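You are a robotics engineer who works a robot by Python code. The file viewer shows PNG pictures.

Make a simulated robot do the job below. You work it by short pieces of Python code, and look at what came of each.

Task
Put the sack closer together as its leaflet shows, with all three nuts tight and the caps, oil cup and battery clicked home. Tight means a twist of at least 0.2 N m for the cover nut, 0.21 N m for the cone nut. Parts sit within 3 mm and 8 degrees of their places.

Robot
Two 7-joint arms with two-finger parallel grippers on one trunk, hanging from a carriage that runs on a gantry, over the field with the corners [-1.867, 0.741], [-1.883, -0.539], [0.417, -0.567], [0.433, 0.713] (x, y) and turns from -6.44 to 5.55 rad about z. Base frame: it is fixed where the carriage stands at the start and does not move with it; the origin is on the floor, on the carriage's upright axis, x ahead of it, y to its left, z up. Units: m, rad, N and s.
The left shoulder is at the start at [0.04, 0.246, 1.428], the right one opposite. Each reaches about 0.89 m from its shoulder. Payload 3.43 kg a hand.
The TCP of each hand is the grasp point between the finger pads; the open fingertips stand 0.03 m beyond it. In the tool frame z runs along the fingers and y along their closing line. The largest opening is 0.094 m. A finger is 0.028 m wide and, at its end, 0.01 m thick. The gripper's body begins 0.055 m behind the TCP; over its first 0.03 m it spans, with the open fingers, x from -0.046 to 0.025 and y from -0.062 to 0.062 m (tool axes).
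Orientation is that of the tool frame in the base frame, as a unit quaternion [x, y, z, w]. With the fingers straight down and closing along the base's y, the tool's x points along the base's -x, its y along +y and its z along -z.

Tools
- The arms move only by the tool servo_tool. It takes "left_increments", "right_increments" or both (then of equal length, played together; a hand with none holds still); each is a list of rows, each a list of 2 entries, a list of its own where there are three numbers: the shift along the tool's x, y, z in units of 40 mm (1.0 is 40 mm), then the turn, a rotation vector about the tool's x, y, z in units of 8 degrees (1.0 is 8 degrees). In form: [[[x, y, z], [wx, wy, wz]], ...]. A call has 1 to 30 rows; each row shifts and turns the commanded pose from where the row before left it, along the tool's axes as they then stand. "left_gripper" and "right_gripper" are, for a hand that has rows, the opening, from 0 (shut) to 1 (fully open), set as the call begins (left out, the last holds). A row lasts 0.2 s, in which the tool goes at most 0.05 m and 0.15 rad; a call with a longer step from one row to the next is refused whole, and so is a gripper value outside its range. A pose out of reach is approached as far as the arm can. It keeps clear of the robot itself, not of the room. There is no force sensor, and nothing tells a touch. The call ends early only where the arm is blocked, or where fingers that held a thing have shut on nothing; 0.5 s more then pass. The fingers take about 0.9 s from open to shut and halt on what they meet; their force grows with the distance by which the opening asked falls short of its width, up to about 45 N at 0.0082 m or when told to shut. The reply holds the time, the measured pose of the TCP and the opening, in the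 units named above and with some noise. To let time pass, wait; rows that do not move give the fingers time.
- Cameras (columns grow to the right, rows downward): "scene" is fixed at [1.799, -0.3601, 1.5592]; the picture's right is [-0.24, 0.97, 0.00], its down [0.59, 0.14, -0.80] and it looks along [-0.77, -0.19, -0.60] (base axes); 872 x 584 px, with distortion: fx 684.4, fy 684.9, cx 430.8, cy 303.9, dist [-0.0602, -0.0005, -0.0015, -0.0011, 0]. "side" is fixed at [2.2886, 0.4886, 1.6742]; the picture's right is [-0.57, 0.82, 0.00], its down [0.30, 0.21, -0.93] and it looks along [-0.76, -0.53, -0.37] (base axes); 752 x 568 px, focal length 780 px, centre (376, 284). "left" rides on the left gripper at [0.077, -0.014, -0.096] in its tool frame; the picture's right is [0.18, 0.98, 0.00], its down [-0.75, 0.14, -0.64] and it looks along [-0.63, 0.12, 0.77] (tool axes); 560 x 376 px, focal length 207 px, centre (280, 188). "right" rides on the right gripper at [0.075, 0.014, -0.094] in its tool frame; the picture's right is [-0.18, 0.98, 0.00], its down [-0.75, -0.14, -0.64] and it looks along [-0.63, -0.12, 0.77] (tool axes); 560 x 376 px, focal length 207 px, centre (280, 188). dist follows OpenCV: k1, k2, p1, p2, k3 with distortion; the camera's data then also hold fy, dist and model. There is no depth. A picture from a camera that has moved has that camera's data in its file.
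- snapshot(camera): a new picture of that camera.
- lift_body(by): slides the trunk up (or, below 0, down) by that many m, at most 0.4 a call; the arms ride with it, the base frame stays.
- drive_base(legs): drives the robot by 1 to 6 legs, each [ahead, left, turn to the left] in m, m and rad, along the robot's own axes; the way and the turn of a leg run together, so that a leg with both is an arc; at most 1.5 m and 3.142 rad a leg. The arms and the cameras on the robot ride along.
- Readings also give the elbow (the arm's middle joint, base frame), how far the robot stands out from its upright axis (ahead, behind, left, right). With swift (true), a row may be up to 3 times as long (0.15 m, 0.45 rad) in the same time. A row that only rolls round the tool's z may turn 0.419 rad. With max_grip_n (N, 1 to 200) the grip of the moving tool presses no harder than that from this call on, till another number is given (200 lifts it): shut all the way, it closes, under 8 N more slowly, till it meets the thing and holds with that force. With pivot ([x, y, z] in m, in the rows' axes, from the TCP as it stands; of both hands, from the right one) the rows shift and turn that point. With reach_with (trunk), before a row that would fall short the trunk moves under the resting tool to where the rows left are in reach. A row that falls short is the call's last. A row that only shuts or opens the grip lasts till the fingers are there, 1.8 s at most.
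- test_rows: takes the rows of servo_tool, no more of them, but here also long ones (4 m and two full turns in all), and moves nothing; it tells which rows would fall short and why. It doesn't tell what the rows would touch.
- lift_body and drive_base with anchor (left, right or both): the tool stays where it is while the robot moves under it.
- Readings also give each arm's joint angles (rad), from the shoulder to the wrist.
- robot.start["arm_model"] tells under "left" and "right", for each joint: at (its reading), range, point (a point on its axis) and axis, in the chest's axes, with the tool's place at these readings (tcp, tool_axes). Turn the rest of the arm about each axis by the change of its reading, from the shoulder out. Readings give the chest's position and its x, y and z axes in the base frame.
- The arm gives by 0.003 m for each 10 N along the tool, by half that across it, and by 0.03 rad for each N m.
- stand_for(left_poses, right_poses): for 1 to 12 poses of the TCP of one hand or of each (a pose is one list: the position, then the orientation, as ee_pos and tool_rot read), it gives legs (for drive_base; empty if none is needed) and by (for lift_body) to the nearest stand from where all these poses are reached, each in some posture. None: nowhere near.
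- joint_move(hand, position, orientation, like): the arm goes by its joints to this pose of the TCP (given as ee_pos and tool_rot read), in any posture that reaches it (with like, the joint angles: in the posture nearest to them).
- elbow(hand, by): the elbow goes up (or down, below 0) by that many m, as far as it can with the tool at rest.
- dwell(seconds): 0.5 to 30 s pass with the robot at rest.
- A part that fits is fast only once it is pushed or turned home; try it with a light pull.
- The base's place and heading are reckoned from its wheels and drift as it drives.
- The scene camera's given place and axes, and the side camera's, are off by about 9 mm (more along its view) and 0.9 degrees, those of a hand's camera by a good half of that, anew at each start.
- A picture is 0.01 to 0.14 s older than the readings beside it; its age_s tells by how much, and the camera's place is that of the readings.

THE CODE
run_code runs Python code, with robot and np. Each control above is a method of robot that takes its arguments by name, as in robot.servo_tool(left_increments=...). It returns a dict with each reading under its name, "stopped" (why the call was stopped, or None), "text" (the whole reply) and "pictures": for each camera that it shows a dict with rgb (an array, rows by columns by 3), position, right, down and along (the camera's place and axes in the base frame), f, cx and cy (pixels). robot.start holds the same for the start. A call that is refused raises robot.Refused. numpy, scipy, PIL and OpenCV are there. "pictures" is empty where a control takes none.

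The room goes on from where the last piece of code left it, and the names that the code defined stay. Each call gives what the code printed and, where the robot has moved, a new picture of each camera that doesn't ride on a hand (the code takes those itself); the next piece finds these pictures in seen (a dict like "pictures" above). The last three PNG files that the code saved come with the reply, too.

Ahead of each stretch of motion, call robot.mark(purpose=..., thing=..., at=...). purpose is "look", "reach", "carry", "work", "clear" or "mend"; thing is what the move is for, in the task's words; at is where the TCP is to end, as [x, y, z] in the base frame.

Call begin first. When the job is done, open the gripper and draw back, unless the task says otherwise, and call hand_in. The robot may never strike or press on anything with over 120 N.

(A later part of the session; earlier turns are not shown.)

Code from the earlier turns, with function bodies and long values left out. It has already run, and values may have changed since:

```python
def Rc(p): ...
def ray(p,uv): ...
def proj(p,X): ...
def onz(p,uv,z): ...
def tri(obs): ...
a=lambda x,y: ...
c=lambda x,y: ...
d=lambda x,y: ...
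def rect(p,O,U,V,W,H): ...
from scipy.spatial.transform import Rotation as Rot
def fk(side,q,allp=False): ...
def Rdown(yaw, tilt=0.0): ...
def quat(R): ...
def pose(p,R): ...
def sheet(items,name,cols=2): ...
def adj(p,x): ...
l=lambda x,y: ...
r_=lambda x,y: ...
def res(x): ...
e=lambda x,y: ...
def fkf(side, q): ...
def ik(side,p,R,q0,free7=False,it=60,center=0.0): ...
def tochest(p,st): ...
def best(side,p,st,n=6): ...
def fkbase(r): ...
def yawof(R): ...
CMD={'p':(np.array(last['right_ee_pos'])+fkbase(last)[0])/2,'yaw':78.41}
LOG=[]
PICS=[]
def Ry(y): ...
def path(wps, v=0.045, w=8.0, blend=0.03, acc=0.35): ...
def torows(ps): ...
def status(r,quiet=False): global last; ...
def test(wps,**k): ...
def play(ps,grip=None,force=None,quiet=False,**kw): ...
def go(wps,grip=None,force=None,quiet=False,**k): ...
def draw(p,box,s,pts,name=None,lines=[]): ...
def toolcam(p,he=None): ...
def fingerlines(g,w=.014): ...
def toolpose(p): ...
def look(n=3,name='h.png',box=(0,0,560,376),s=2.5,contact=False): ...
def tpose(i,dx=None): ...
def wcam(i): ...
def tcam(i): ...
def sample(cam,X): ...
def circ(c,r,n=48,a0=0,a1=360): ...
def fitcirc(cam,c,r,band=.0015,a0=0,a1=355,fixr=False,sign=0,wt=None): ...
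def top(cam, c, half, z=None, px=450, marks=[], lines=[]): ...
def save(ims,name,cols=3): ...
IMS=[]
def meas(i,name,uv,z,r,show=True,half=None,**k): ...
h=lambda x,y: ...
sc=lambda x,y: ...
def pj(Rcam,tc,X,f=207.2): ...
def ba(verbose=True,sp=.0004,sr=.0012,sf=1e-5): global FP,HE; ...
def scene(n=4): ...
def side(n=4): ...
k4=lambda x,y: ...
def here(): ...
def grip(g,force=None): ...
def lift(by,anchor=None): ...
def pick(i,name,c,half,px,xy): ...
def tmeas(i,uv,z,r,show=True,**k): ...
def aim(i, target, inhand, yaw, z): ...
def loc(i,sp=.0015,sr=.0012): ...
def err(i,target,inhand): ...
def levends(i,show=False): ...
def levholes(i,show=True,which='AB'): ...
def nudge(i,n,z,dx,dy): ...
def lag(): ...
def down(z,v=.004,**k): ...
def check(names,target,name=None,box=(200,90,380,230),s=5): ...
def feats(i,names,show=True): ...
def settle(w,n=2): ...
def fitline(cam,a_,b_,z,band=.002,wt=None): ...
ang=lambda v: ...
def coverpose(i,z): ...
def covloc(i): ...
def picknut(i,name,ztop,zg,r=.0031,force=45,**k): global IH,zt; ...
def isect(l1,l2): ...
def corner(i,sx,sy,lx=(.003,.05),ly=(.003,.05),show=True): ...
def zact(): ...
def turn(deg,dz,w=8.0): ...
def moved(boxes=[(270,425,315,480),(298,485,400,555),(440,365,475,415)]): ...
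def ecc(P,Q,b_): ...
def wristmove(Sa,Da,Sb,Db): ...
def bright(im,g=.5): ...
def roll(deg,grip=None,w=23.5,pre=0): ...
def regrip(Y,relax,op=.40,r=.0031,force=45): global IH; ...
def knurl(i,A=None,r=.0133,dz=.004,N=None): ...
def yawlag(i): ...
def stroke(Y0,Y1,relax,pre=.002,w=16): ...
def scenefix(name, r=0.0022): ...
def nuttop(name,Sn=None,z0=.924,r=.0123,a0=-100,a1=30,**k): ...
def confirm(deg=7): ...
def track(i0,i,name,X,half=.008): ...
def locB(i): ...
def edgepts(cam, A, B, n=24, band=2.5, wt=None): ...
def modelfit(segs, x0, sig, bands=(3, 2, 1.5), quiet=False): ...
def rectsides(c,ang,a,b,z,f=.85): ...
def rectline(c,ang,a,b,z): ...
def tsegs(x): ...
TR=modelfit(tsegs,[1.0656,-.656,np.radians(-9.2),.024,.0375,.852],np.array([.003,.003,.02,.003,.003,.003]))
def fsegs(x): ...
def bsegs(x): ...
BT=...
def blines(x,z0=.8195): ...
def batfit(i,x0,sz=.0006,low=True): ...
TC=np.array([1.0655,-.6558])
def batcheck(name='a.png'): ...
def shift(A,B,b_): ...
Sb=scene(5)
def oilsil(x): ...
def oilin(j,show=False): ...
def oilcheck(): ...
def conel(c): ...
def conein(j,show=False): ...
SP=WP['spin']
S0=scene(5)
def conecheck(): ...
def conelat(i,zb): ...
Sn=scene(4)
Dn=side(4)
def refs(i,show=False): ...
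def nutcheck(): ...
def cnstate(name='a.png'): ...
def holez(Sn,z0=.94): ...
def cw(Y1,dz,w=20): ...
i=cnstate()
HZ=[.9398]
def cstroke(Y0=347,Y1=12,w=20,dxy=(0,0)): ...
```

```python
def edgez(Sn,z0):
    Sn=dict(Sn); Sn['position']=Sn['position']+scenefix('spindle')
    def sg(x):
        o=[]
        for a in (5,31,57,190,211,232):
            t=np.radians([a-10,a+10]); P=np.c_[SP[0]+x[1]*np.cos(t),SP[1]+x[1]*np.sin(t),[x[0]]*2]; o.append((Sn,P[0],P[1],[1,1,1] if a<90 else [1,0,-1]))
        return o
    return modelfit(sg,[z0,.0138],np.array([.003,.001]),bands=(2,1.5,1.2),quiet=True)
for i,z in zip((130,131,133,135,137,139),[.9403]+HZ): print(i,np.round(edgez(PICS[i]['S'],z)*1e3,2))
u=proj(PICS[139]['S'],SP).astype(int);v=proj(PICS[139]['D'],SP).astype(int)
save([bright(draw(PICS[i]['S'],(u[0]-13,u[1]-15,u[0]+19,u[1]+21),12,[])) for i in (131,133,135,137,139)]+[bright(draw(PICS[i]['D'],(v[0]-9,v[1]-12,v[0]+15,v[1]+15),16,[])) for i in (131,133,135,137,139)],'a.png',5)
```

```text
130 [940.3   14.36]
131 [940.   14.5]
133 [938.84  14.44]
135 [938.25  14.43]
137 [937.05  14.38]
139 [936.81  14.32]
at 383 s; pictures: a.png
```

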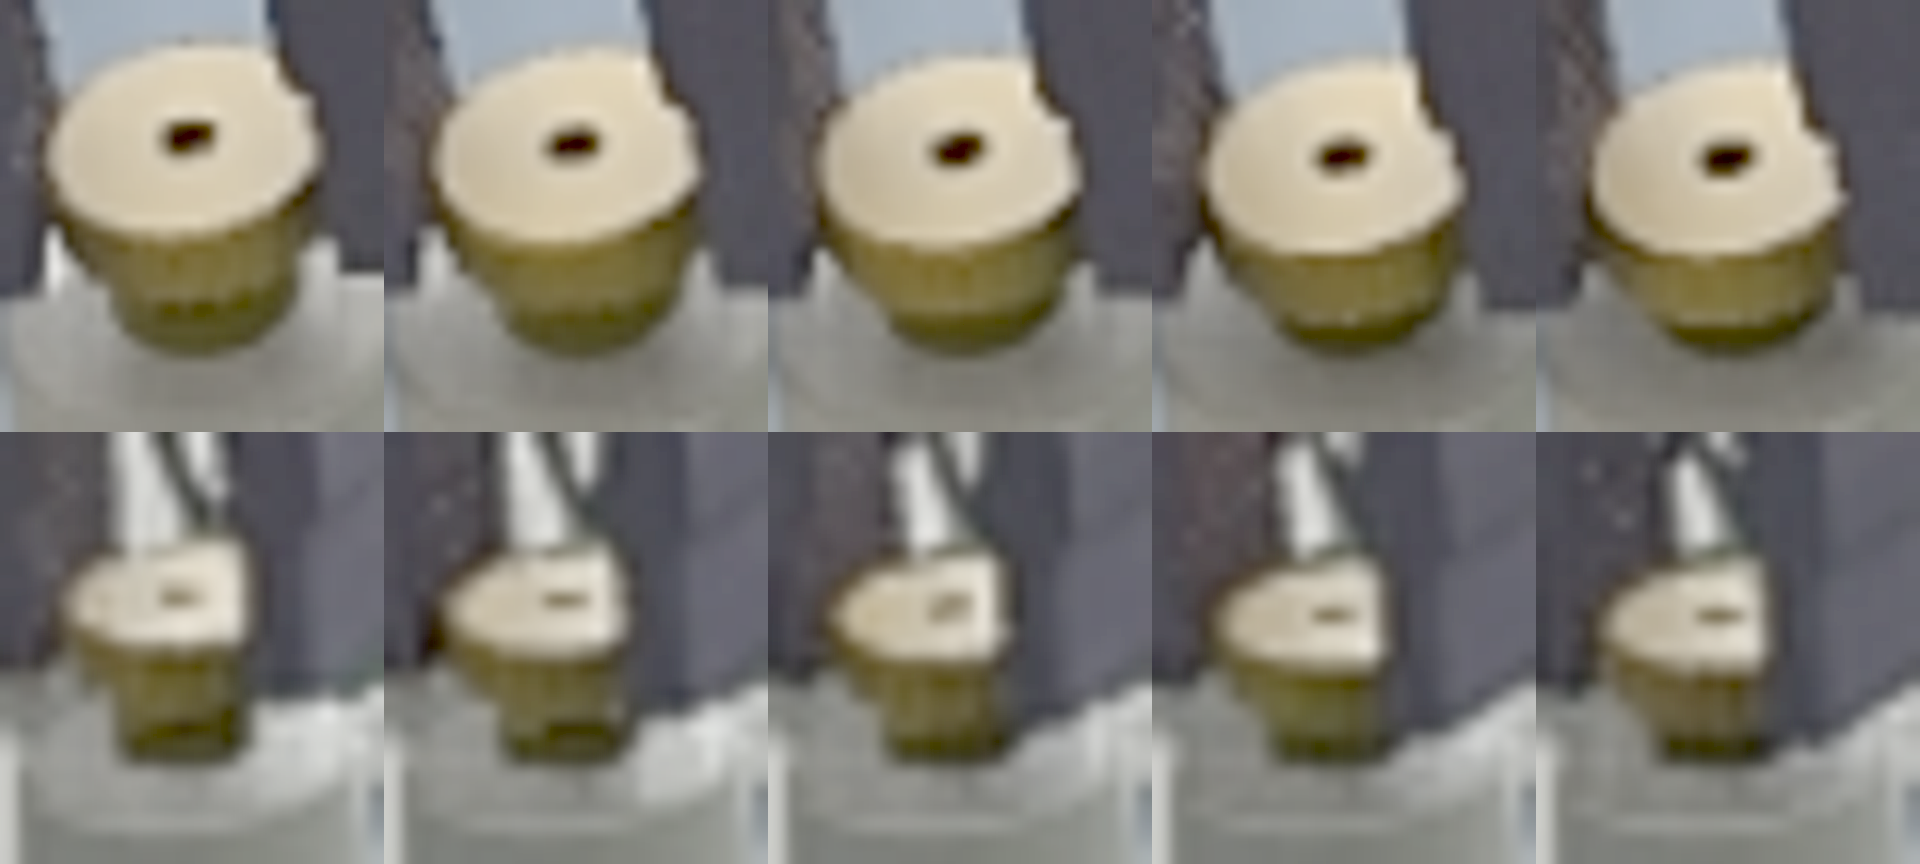

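```python
def cstroke(Y0=347,Y1=12,w=20,dxy=(0,0)):
    relax=float(np.clip(lag()-.0043,.0009,.0018))
    p0=here();p0[2]+=relax;p0[0]+=dxy[0];p0[1]+=dxy[1]
    play(np.array([p0]*3),grip=.47,quiet=True); So=scene(5); print('   OPEN height',np.round(edgez(So,HZ[-1])*1e3,2),'free yaw',np.round(np.degrees(Rot.from_matrix(LOG[-1]['Rm']@Ry(CMD['yaw']).T).as_rotvec())[2],2)); roll(Y0-p0[3])
    j=look(name=None)['id']; A=tmeas(j,[0,0,0],tpose(j)[0][2]-HZ[-1]-.0007,.0031,band=.0025,sign=1,show=False); print('   free lag %.1f'%(lag()*1e3))
    assert np.linalg.norm(A[:2])<.003
    grip(0,force=45); look(name=None,contact=True); cw(Y1,.0017,w); i=cnstate(); HZ.append(edgez(PICS[i]['S'],HZ[-1]-.0007)[0]); print(HZ[-1]); return yawlag(i)
cstroke(w=18)
n=len(PICS); save([draw(PICS[i],(255,130,315,190),8,[]) for i in (139,n-3,n-2,n-1)],'b.png',4)
```

```text
!! ["right joints allow a turn about the tool's z of: [0.175, -5.934]"]
   OPEN height [936.83  14.34] free yaw -0.29
t 388.0 cmd [ 1.2512 -0.6952  0.9536] 347.0 meas-cmd mm [-5.2  2.7  4.1] fk [-6.   2.6  4.5] rot deg [ 0.1  -0.13 -0.1 ] grip 0.0436 
   q [-0.787, 1.646, -0.977, 0.934, 0.251, 0.674, -2.913] chest z 1.4162 stopped None
   !! ["right joints allow a turn about the tool's z of: [6.109, -0.175]"]
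pic 140
140 in hand [-0.31  0.46 20.42] r 3.20 e 0.06
   free lag 4.3
t 389.1 cmd [ 1.2512 -0.6952  0.9536] 347.0 meas-cmd mm [-5.3  3.1  4. ] fk [-6.   3.2  4.2] rot deg [ 0.1  -0.13 -0.1 ] grip 0.0307 
   q [-0.787, 1.646, -0.976, 0.935, 0.251, 0.672, -2.913] chest z 1.4162 stopped None
   !! ["right joints allow a turn about the tool's z of: [6.109, -0.175]"]
pic 141
t 393.7 cmd [ 1.2512 -0.6952  0.9519] 12.0 meas-cmd mm [-4.6  3.2  4.4] fk [-5.7  2.3  4.8] rot deg [0.23 0.02 0.06] grip 0.0294 
   q [-0.086, 1.63, -1.539, 0.939, 0.073, 0.689, 2.779] chest z 1.4162 stopped None
   !! ["right joints allow a turn about the tool's z of: [0.175, -5.934]"]
pic 142
142 in hand [-2.06 -0.2  21.46] r 3.24 e 0.05
   tcp z 0.9565 lag 4.6 yawlag -0.04
   machine shift px [array([ 0.07, -0.06], dtype=float32), array([ 0.12, -0.01], dtype=float32)]
0.9368484088226025
at 394 s; pictures: scene, side, a.png, b.png
```

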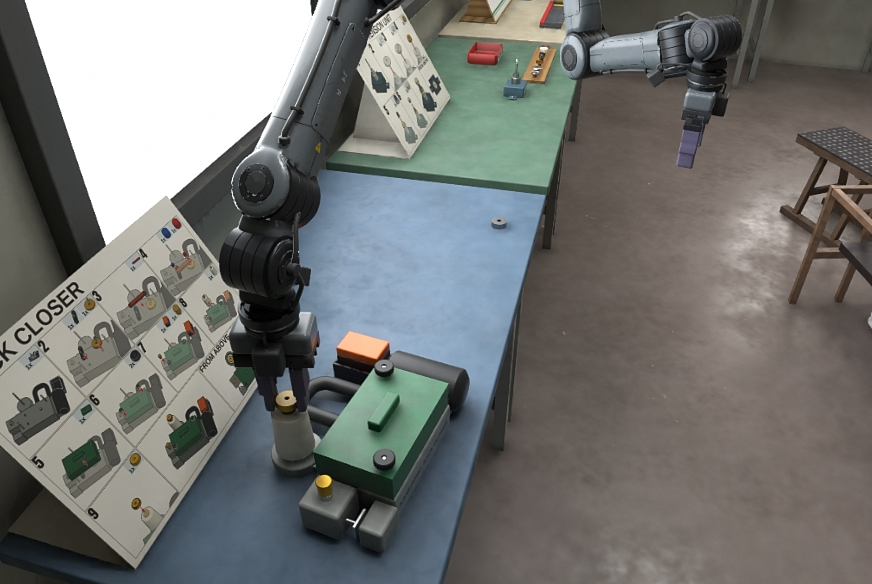

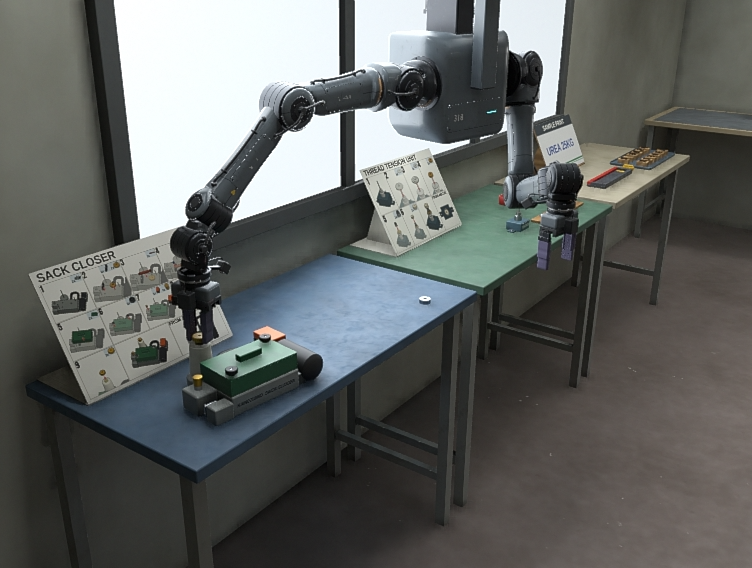

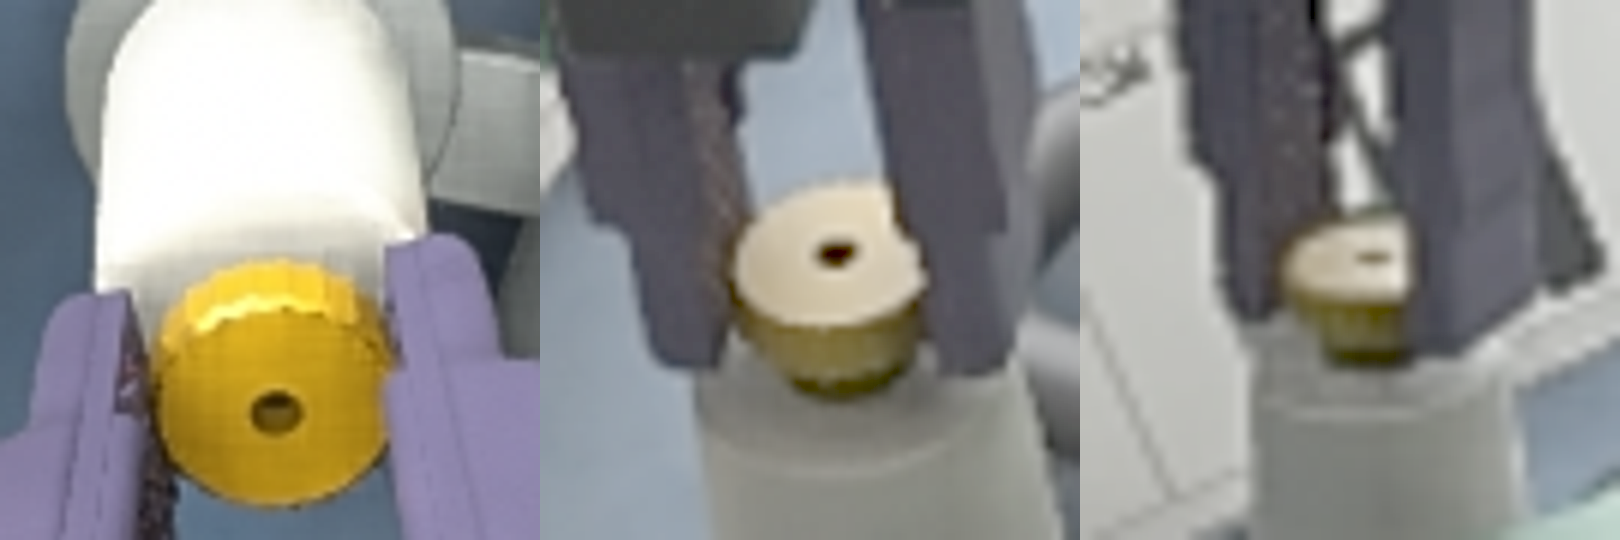

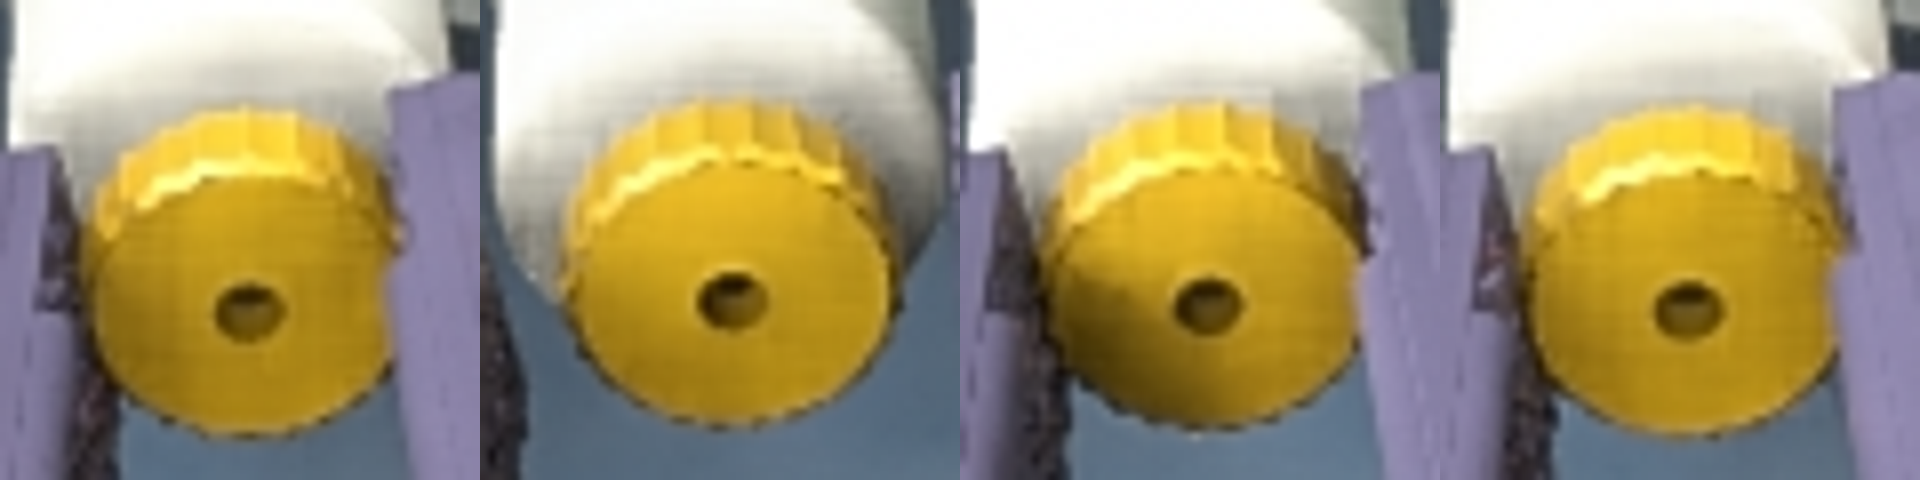

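```python
p0=here(); play(np.array([[*p0[:3],9.5],[*p0[:3],7],[*p0[:3],5]])); i=cnstate(); print(edgez(PICS[i]['S'],.9368))
```

```text
t 394.5 cmd [ 1.2512 -0.6952  0.9519] 5.0 meas-cmd mm [-4.5  3.2  4.4] fk [-6.1  3.   4.4] rot deg [ 0.12 -0.22  1.07] grip 0.0287 
   q [-0.075, 1.63, -1.548, 0.941, 0.072, 0.688, 2.88] chest z 1.4162 stopped None
   !! ["right joints allow a turn about the tool's z of: [0.175, -6.109]"]
pic 143
143 in hand [-1.81 -0.24 21.46] r 3.23 e 0.05
   tcp z 0.9563 lag 4.4 yawlag 1.12
   machine shift px [array([ 0.09, -0.06], dtype=float32), array([0.13, 0.  ], dtype=float32)]
[0.9369 0.0143]
at 395 s; pictures: scene, side, a.png
```

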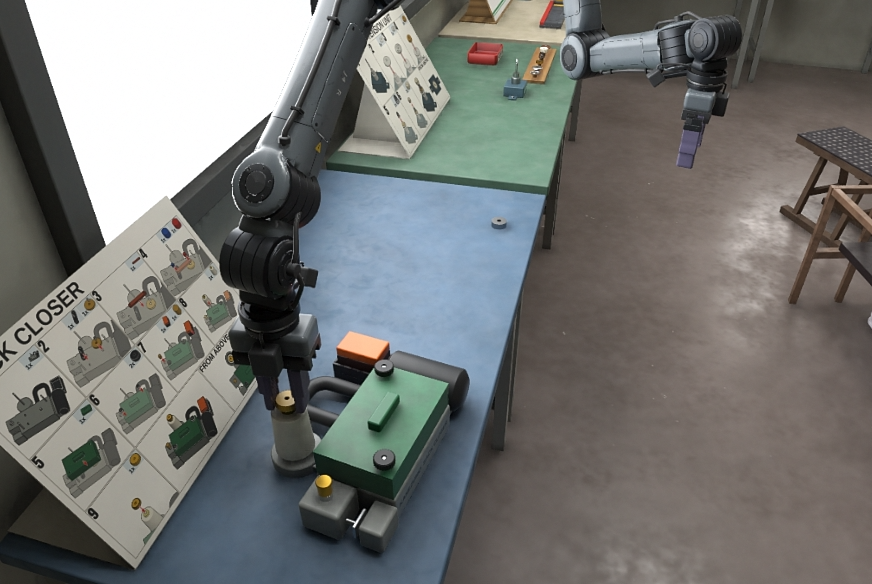

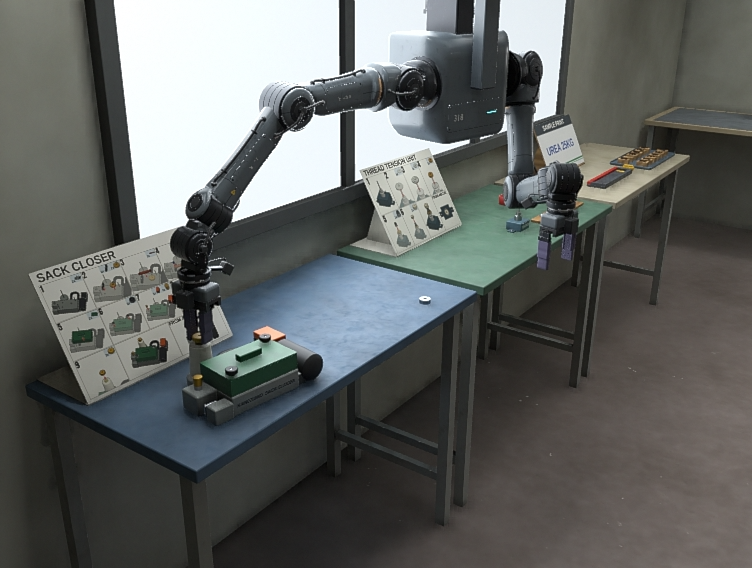

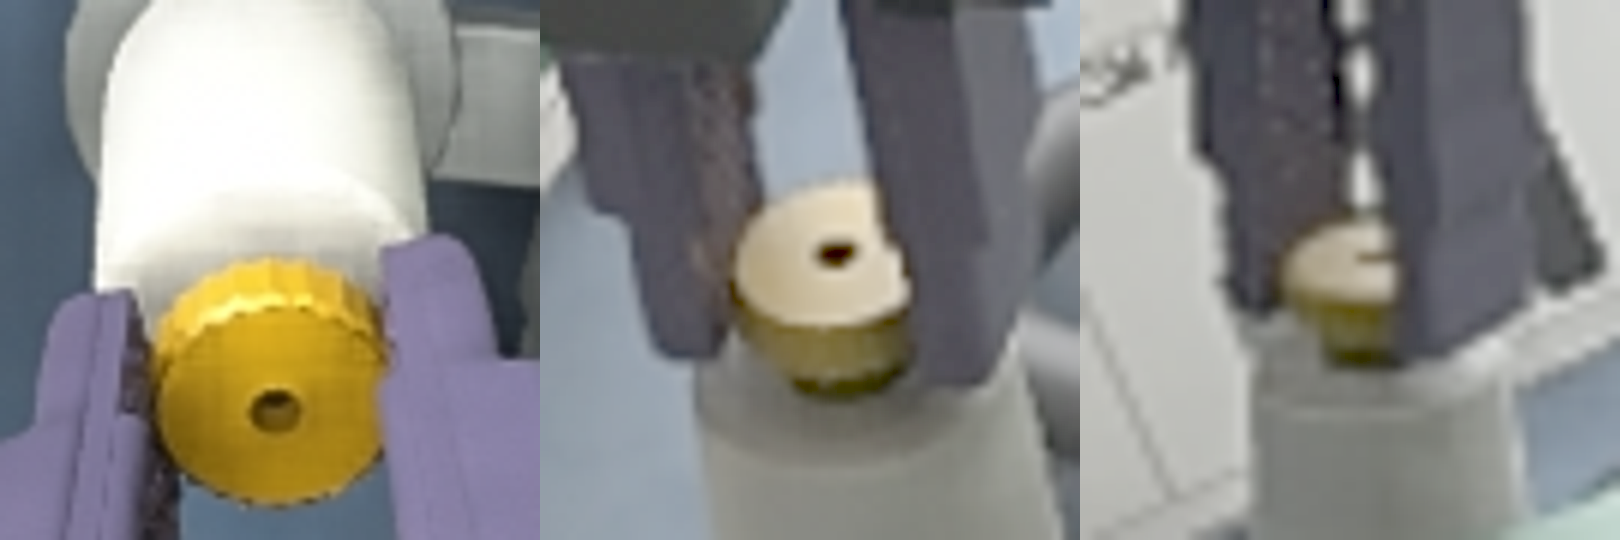

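```python
Sq=dict(Sn);Sq['position']=Sq['position']+scenefix('spindle'); Sf=dict(PICS[143]['S']);Sf['position']=Sq['position']
u=proj(Sq,SP).astype(int);bx=(u[0]-20,u[1]-16,u[0]+20,u[1]+24)
v=proj(Dn,SP).astype(int);bv=(v[0]-12,v[1]-12,v[0]+18,v[1]+18)
ims=[draw(Sq,bx,15,[],lines=[circ(np.r_[SP[:2],.9224],.0098),circ(SP,.0028)]),draw(Sq,bx,15,[]),draw(Sf,bx,15,[],lines=[circ(np.r_[SP[:2],.9368],.0143),circ(np.r_[SP[:2],.924],.015)])]
ims+=[draw(Dn,bv,20,[]),draw(PICS[142]['D'],bv,20,[])]
cm=wcam(121);u=proj(cm,SP).astype(int); ims.append(draw(cm,(u[0]-25,u[1]-38,u[0]+25,u[1]+12),12,[],lines=[circ(SP,.0028),circ(np.r_[SP[:2],.9224],.0098)]))
for k,hw in ((103,40),(91,30),(123,30)):
    cm=wcam(k); c_=meas(k,None,[.6755,-.6287,0],.8318,.0031,sign=1,band=.003,show=False) if k!=91 else np.array([.6755,-.6287,.8318]); u=proj(cm,c_-[0,0,.005]).astype(int)
    ims.append(draw(cm,(u[0]-hw,u[1]-hw,u[0]+hw,u[1]+hw),300/hw,[],lines=[circ(c_,.0143),circ(np.r_[c_[:2],.819],.0152)]))
save(ims,'a.png',3)
```

```text
103 None [ 0.677  -0.6281  0.8318] r 3.11 e 0.06
123 None [ 0.676  -0.6289  0.8318] r 3.08 e 0.07
at 395 s; pictures: a.png
```

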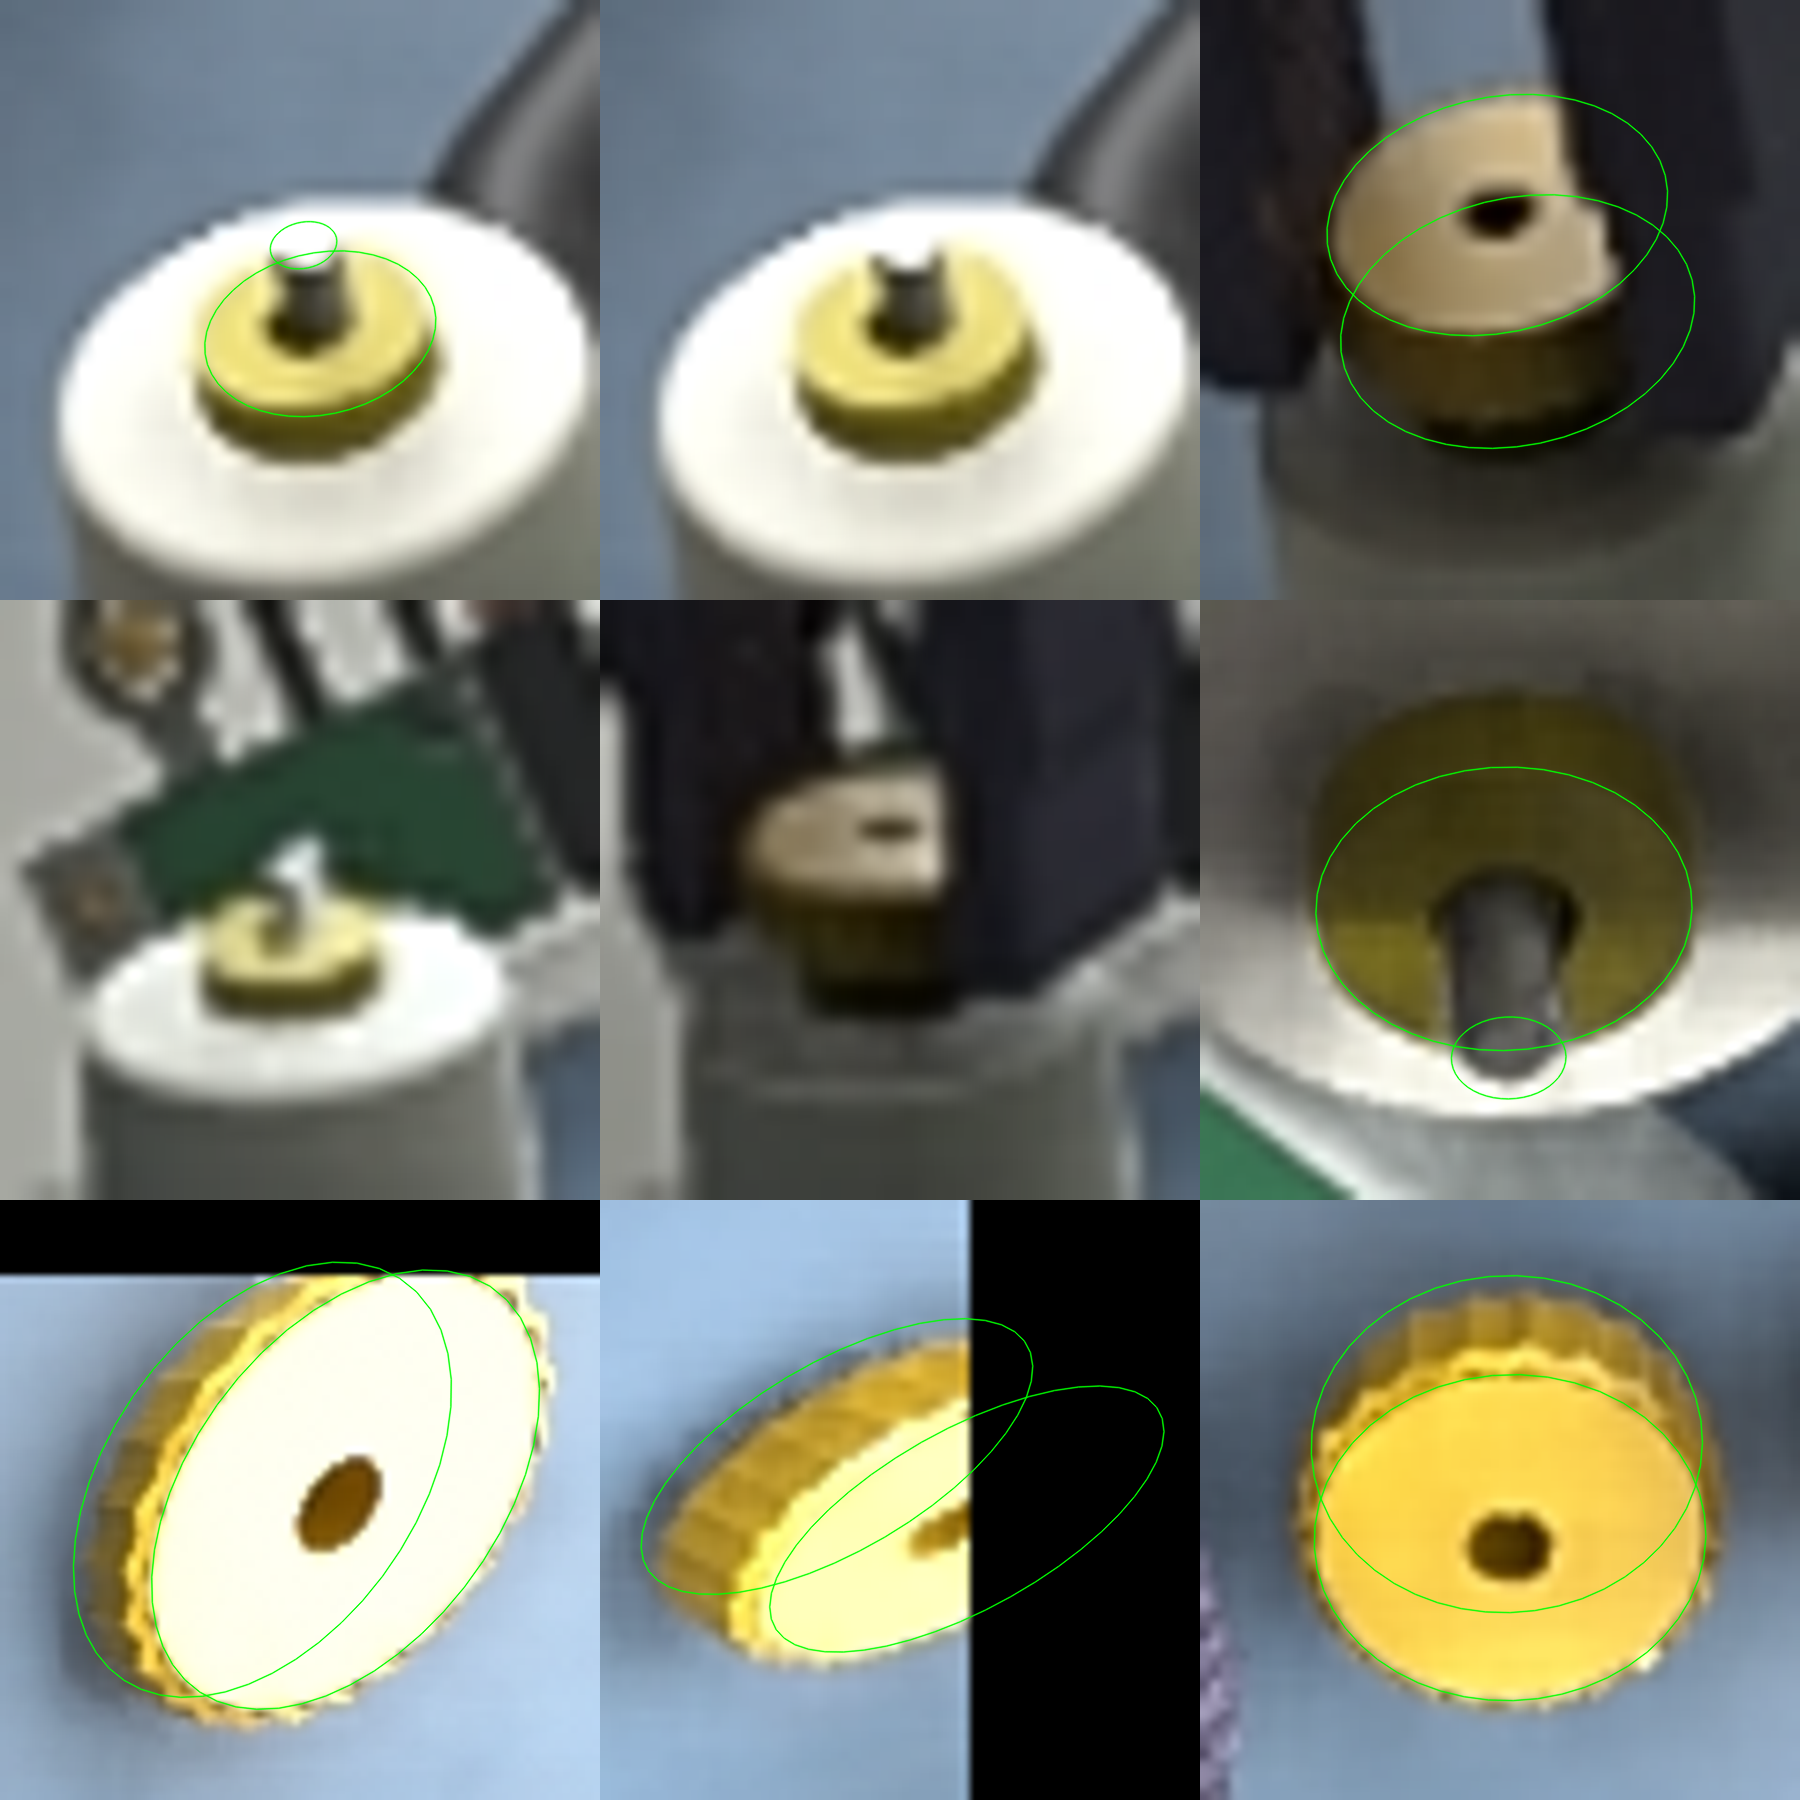

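```python
robot.mark(purpose='clear',thing='cone nut',at=[1.02,-.68,1.08])
play(np.array([here()]*3),grip=.6,quiet=True)
p0=here(); wps=[[p0[0],p0[1],1.05,15],[1.02,-.68,1.08,30]]
r=robot.test_rows(right_increments=torows(path(wps,blend=.04)))['text']; print(r); assert r.startswith('every')
go(wps,blend=.04)
i=look()['id']; Sn=scene(6);Dn=side(6); IMS.clear()
nuttop('studA',Sn,z0=.923);nuttop('studB',Sn,z0=.923);print('cone nut',edgez(Sn,.9368)); moved([(298,500,400,555),(440,365,475,415)])
# battery and oil cup against their pictures at the seat
def batz(C):
    def sg(x):
        hi=rectsides(TC+[0,x[1]],TR[2],BT[5],BT[6],x[0]); A,B=hi['-x']
        return [(C,*hi['+y'],[1,0,-1]),(C,A,A+(B-A)*.2,[1,0,-1])]
    return modelfit(sg,[.882,0],np.array([.004,.004]),quiet=True)
print('battery',batz(Sb),batz(Sn))
print('oil cup px',shift(S0,Sn,(312,470,338,502)))
save([bright(draw(Sn,(255,320,485,560),4,[])),bright(draw(Dn,(170,295,335,455),6,[]))],'a.png')
save([bright(draw(C,(325,325,405,390),8,[])) for C in (Sb,Sn)]+[bright(draw(Sn,(303,468,347,512),12,[]))],'b.png')
```

```text
!! ["right joints allow a turn about the tool's z of: [0.175, -6.109]"]
every row is in reach
t 398.2 cmd [ 1.02 -0.68  1.08] 30.0 meas-cmd mm [-5.2  3.8  3.7] fk [-6.5  4.5  4.2] rot deg [-0.25  0.05 -0.45] grip 0.0565 
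   q [-0.169, 2.302, -1.656, 2.136, 0.232, 0.173, 2.405] chest z 1.4163 stopped None
   !! ["right joints allow a turn about the tool's z of: [0.698, -5.585]"]
pic 144
   nut top z 0.9231 (miss 0.11 mm)
   nut top z 0.9230 (miss 0.78 mm)
cone nut [0.9368 0.0145]
   machine shift px [array([ 0.08, -0.06], dtype=float32), array([0.1 , 0.02], dtype=float32)]
battery [0.8824 0.0039] [0.8829 0.0042]
oil cup px [-0.33  0.03]
at 398 s; pictures: scene, side, h.png, a.png, b.png
```

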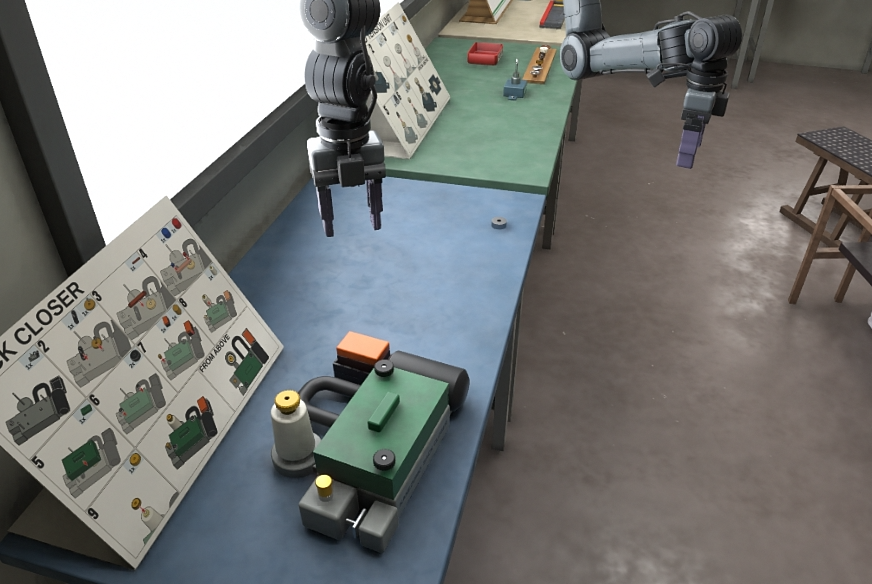

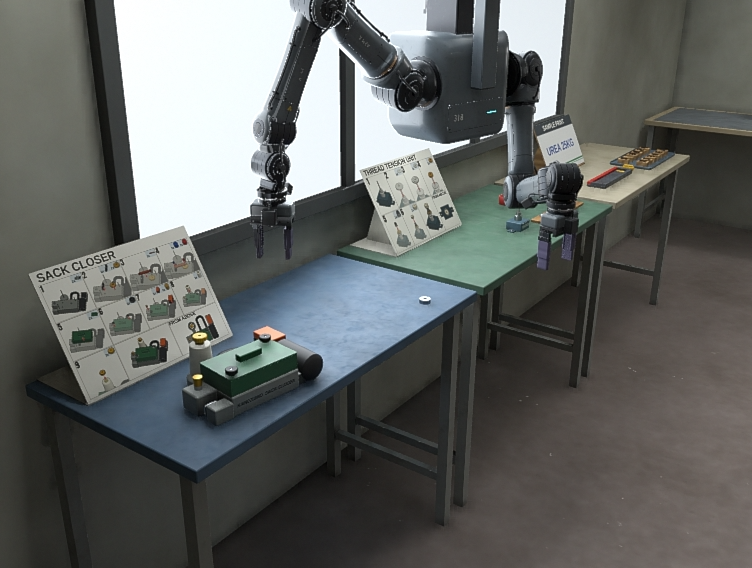

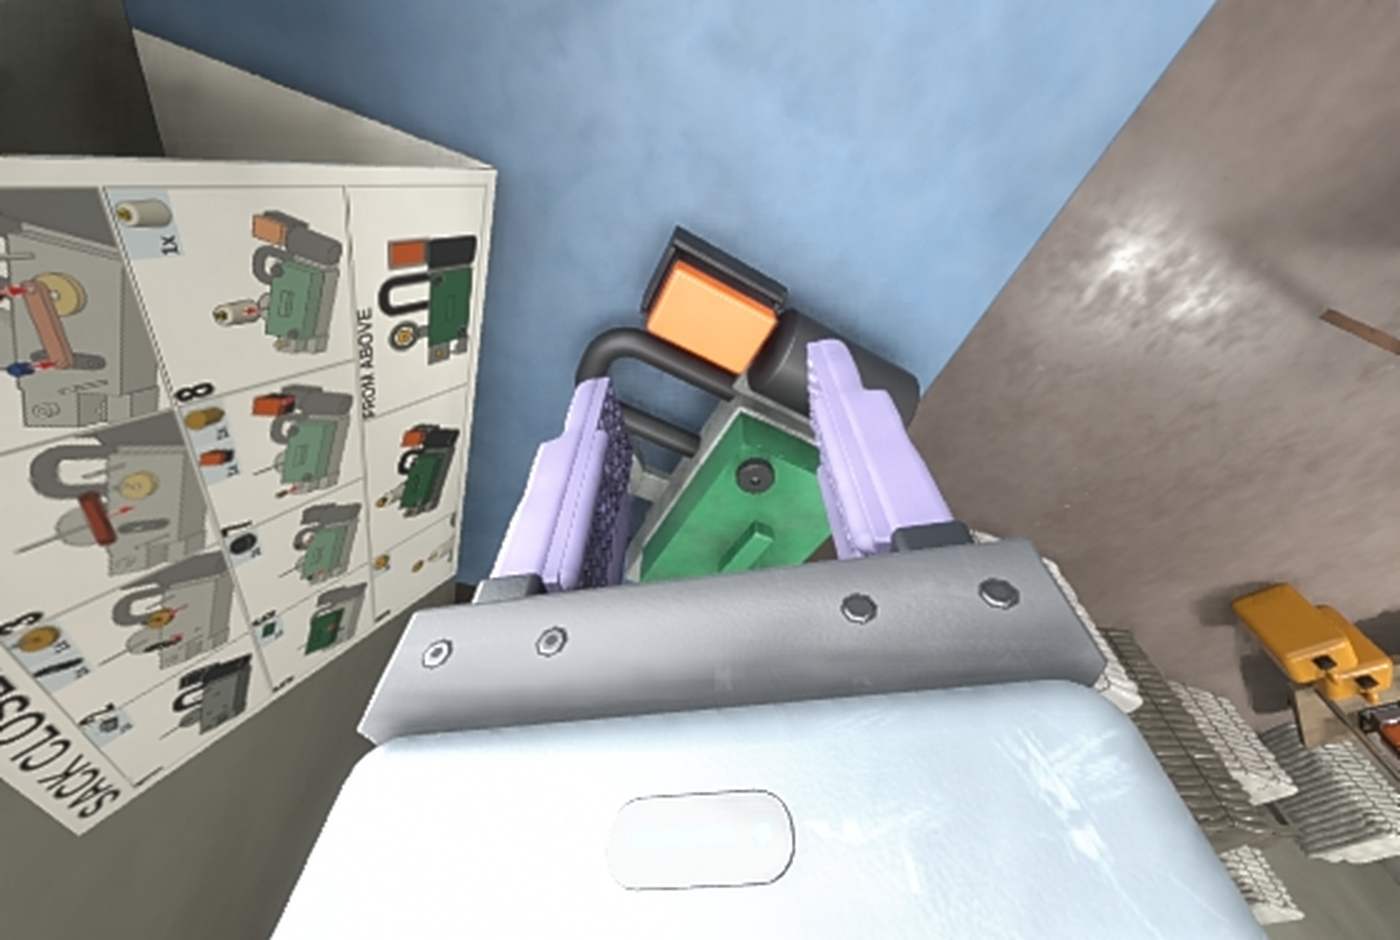

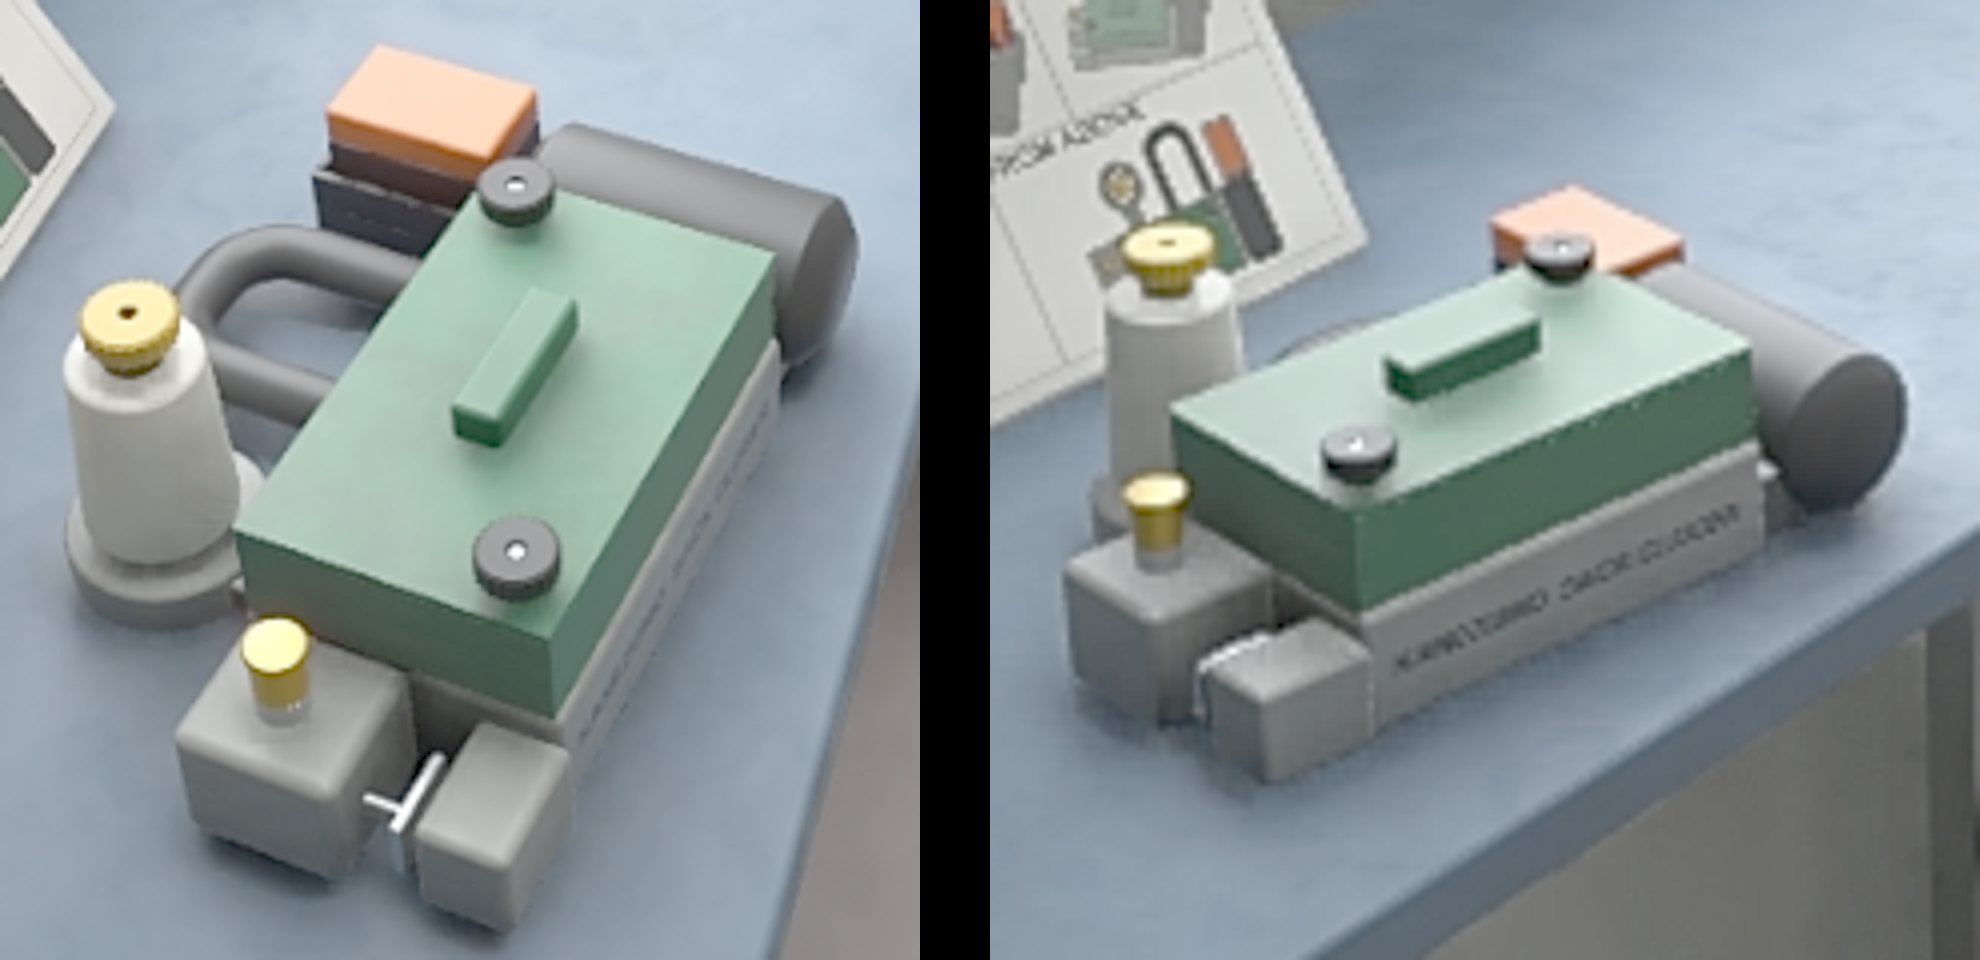

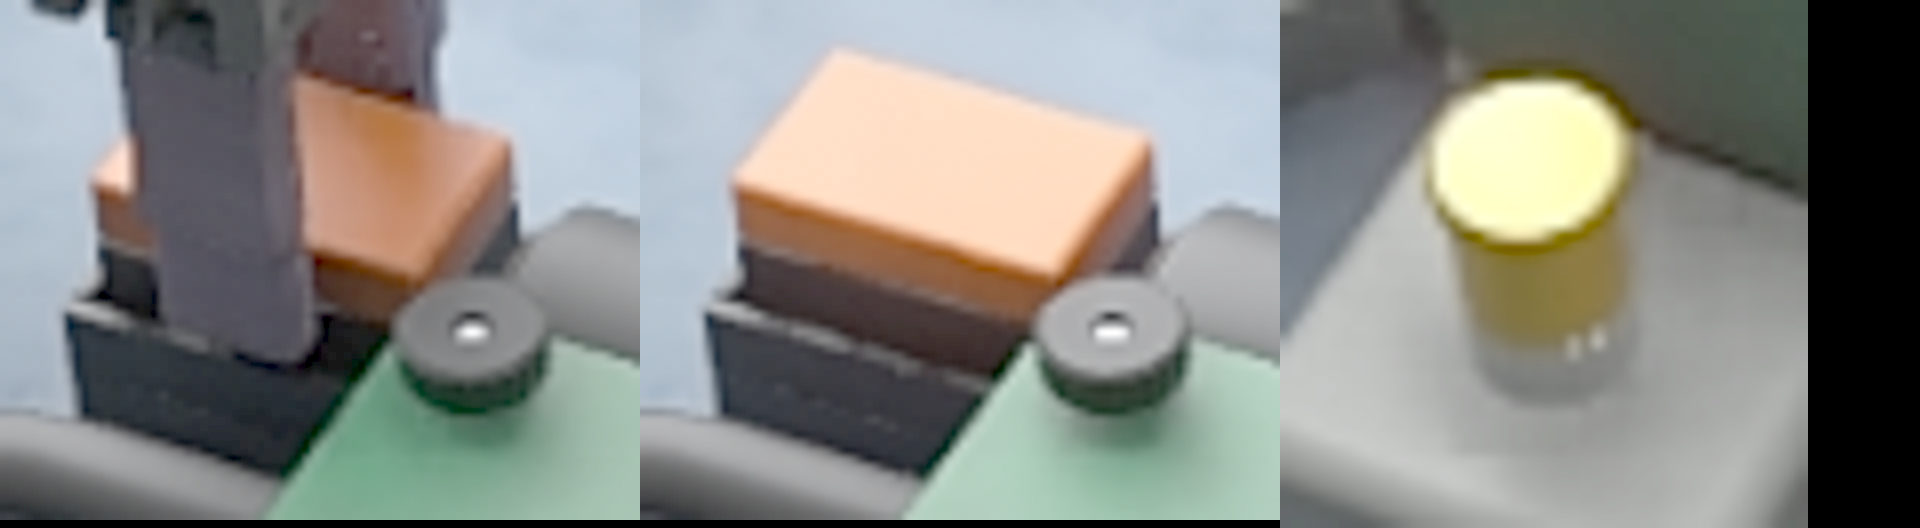

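```python
for k in range(128,len(LOG)):
    g=LOG[k]; l=((g['pm']+g['pf'])/2-g['cmd'])*1e3; print(k,np.round(g['cmd'],4),'dz %.1f'%((g['cmd'][2]-LOG[k-1]['cmd'][2])*1e3),'lag',np.round(l,1),'chest %.4f'%g['chest'][2],'g',round(g['g'],4)) if k<175 else None
```

```text
128 [ 1.2957 -0.5495  1.0026] dz 60.0 lag [1.5 1.4 0.3] chest 1.3605 g 0.04
129 [ 0.9277 -0.7167  0.905 ] dz -97.6 lag [-0.8  3.3  1. ] chest 1.3609 g 0.062
130 [ 0.9297 -0.7192  0.872 ] dz -33.0 lag [2.1 2.2 2.1] chest 1.3609 g 0.062
131 [ 0.9283 -0.719   0.8715] dz -0.5 lag [2.2 1.6 1.7] chest 1.3608 g 0.0434
132 [ 1.063  -0.6587  0.914 ] dz 42.5 lag [1.6 0.9 2.8] chest 1.3609 g 0.0434
133 [ 1.0638 -0.6581  0.908 ] dz -6.0 lag [1.8 3.1 1.9] chest 1.3608 g 0.0434
134 [ 1.0638 -0.659   0.898 ] dz -10.0 lag [1.4 2.6 2.5] chest 1.3608 g 0.0434
135 [ 1.0638 -0.659   0.883 ] dz -15.0 lag [0.4 2.  8.5] chest 1.3612 g 0.0434
136 [ 1.0638 -0.659   0.8922] dz 9.2 lag [ 0.8  2.5 -0.8] chest 1.3599 g 0.0434
137 [ 1.0638 -0.659   0.8947] dz 2.5 lag [1.  1.9 1.5] chest 1.3603 g 0.0434
138 [ 1.0638 -0.659   0.917 ] dz 22.3 lag [-0.1  2.5  1.6] chest 1.3602 g 0.0434
139 [ 1.0638 -0.659   0.908 ] dz -9.0 lag [0.8 1.5 1.3] chest 1.3602 g 0.0434
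140 [ 1.0638 -0.659   0.882 ] dz -26.0 lag [1.3 1.6 9.6] chest 1.3608 g 0.0434
141 [ 1.0638 -0.659   0.892 ] dz 10.0 lag [ 1.8  2.1 -0.7] chest 1.3591 g 0.0434
142 [ 1.0638 -0.659   0.8895] dz -2.5 lag [0.4 0.6 0.9] chest 1.3594 g 0.0518
143 [ 1.0638 -0.659   0.9695] dz 80.0 lag [0.4 2.  0.2] chest 1.4398 g 0.0518
144 [ 0.674  -0.5128  0.888 ] dz -81.5 lag [ 3.2  4.  -0.9] chest 1.4399 g 0.0398
145 [ 0.6728 -0.5166  0.857 ] dz -31.0 lag [0.8 3.1 1.6] chest 1.4406 g 0.0398
146 [ 0.6734 -0.5156  0.857 ] dz 0.0 lag [0.7 2.6 1.9] chest 1.4406 g 0.0277
147 [ 0.6734 -0.5156  0.857 ] dz 0.0 lag [1.3 2.7 2. ] chest 1.4406 g 0.0182
148 [ 1.3294 -0.6164  1.117 ] dz 260.0 lag [0.7 1.6 1.1] chest 1.4397 g 0.0182
149 [ 1.3294 -0.6164  0.947 ] dz -170.0 lag [1.4 2.9 3.6] chest 1.2709 g 0.0182
150 [ 1.3285 -0.6171  0.919 ] dz -28.0 lag [0.8 2.3 3.4] chest 1.2708 g 0.0182
151 [ 1.3288 -0.6171  0.9095] dz -9.5 lag [0.9 1.2 2.3] chest 1.2708 g 0.0182
152 [ 1.329  -0.6169  0.9005] dz -9.0 lag [0.8 1.7 9.5] chest 1.2706 g 0.0182
153 [ 1.329  -0.6169  0.9072] dz 6.7 lag [-0.1  2.   4. ] chest 1.2704 g 0.0196
154 [ 1.329  -0.6169  0.913 ] dz 5.8 lag [-2.6  3.2  3.8] chest 1.2716 g 0.0195
155 [ 1.329  -0.6169  0.913 ] dz 0.0 lag [-2.   2.7  4.8] chest 1.2716 g 0.0333
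156 [ 1.329  -0.6169  1.123 ] dz 210.0 lag [-2.   1.5  3.8] chest 1.4809 g 0.0333
157 [ 0.6093 -0.6126  0.946 ] dz -177.0 lag [-1.3  3.2  4.9] chest 1.4813 g 0.0696
158 [ 0.6094 -0.6137  0.891 ] dz -55.0 lag [-1.7  2.8  5.6] chest 1.4813 g 0.0696
159 [ 0.6104 -0.6139  0.891 ] dz 0.0 lag [-1.9  4.3  5.2] chest 1.4813 g 0.0476
160 [ 1.2468 -0.695   1.065 ] dz 174.0 lag [-3.2  2.5  3.2] chest 1.4803 g 0.0475
161 [ 1.2468 -0.695   1.02  ] dz -45.0 lag [-2.7  1.7  3.6] chest 1.4359 g 0.0475
162 [ 1.2484 -0.6945  1.011 ] dz -9.0 lag [-4.4  2.5  3.5] chest 1.4358 g 0.0475
163 [ 1.2491 -0.6941  1.001 ] dz -10.0 lag [-3.5  3.3  3.2] chest 1.4358 g 0.0475
164 [ 1.2491 -0.6941  0.99  ] dz -11.0 lag [-3.7  1.4  3.8] chest 1.4358 g 0.0479
165 [ 1.2491 -0.6941  0.92  ] dz -70.0 lag [-2.8  1.8  4.3] chest 1.3652 g 0.0479
166 [ 1.2491 -0.6941  0.9095] dz -10.5 lag [-3.1  1.5  6. ] chest 1.3653 g 0.0479
167 [ 1.2491 -0.6941  0.9095] dz 0.0 lag [-2.7  2.1  3.8] chest 1.3652 g 0.0579
168 [ 1.2491 -0.6941  0.9895] dz 80.0 lag [-3.3  1.7  3.2] chest 1.4450 g 0.0579
169 [ 0.6767 -0.6315  0.876 ] dz -113.5 lag [-3.2  4.1  4. ] chest 1.4450 g 0.0488
170 [ 0.6786 -0.6328  0.8495] dz -26.5 lag [-3.3  3.3  4. ] chest 1.4451 g 0.0488
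171 [ 0.6793 -0.6324  0.8495] dz 0.0 lag [-3.2  3.9  3.5] chest 1.4450 g 0.0296
172 [ 1.2488 -0.695   1.006 ] dz 156.5 lag [-4.8  2.6  4.4] chest 1.4451 g 0.0296
173 [ 1.2488 -0.695   0.976 ] dz -30.0 lag [-5.1  2.6  4.4] chest 1.4162 g 0.0296
174 [ 1.2497 -0.695   0.9655] dz -10.5 lag [-5.7  2.6  3.8] chest 1.4162 g 0.0296
at 398 s; pictures: none, as the robot has not moved
```

Request:
hand_in()

```text
Handed in.
```

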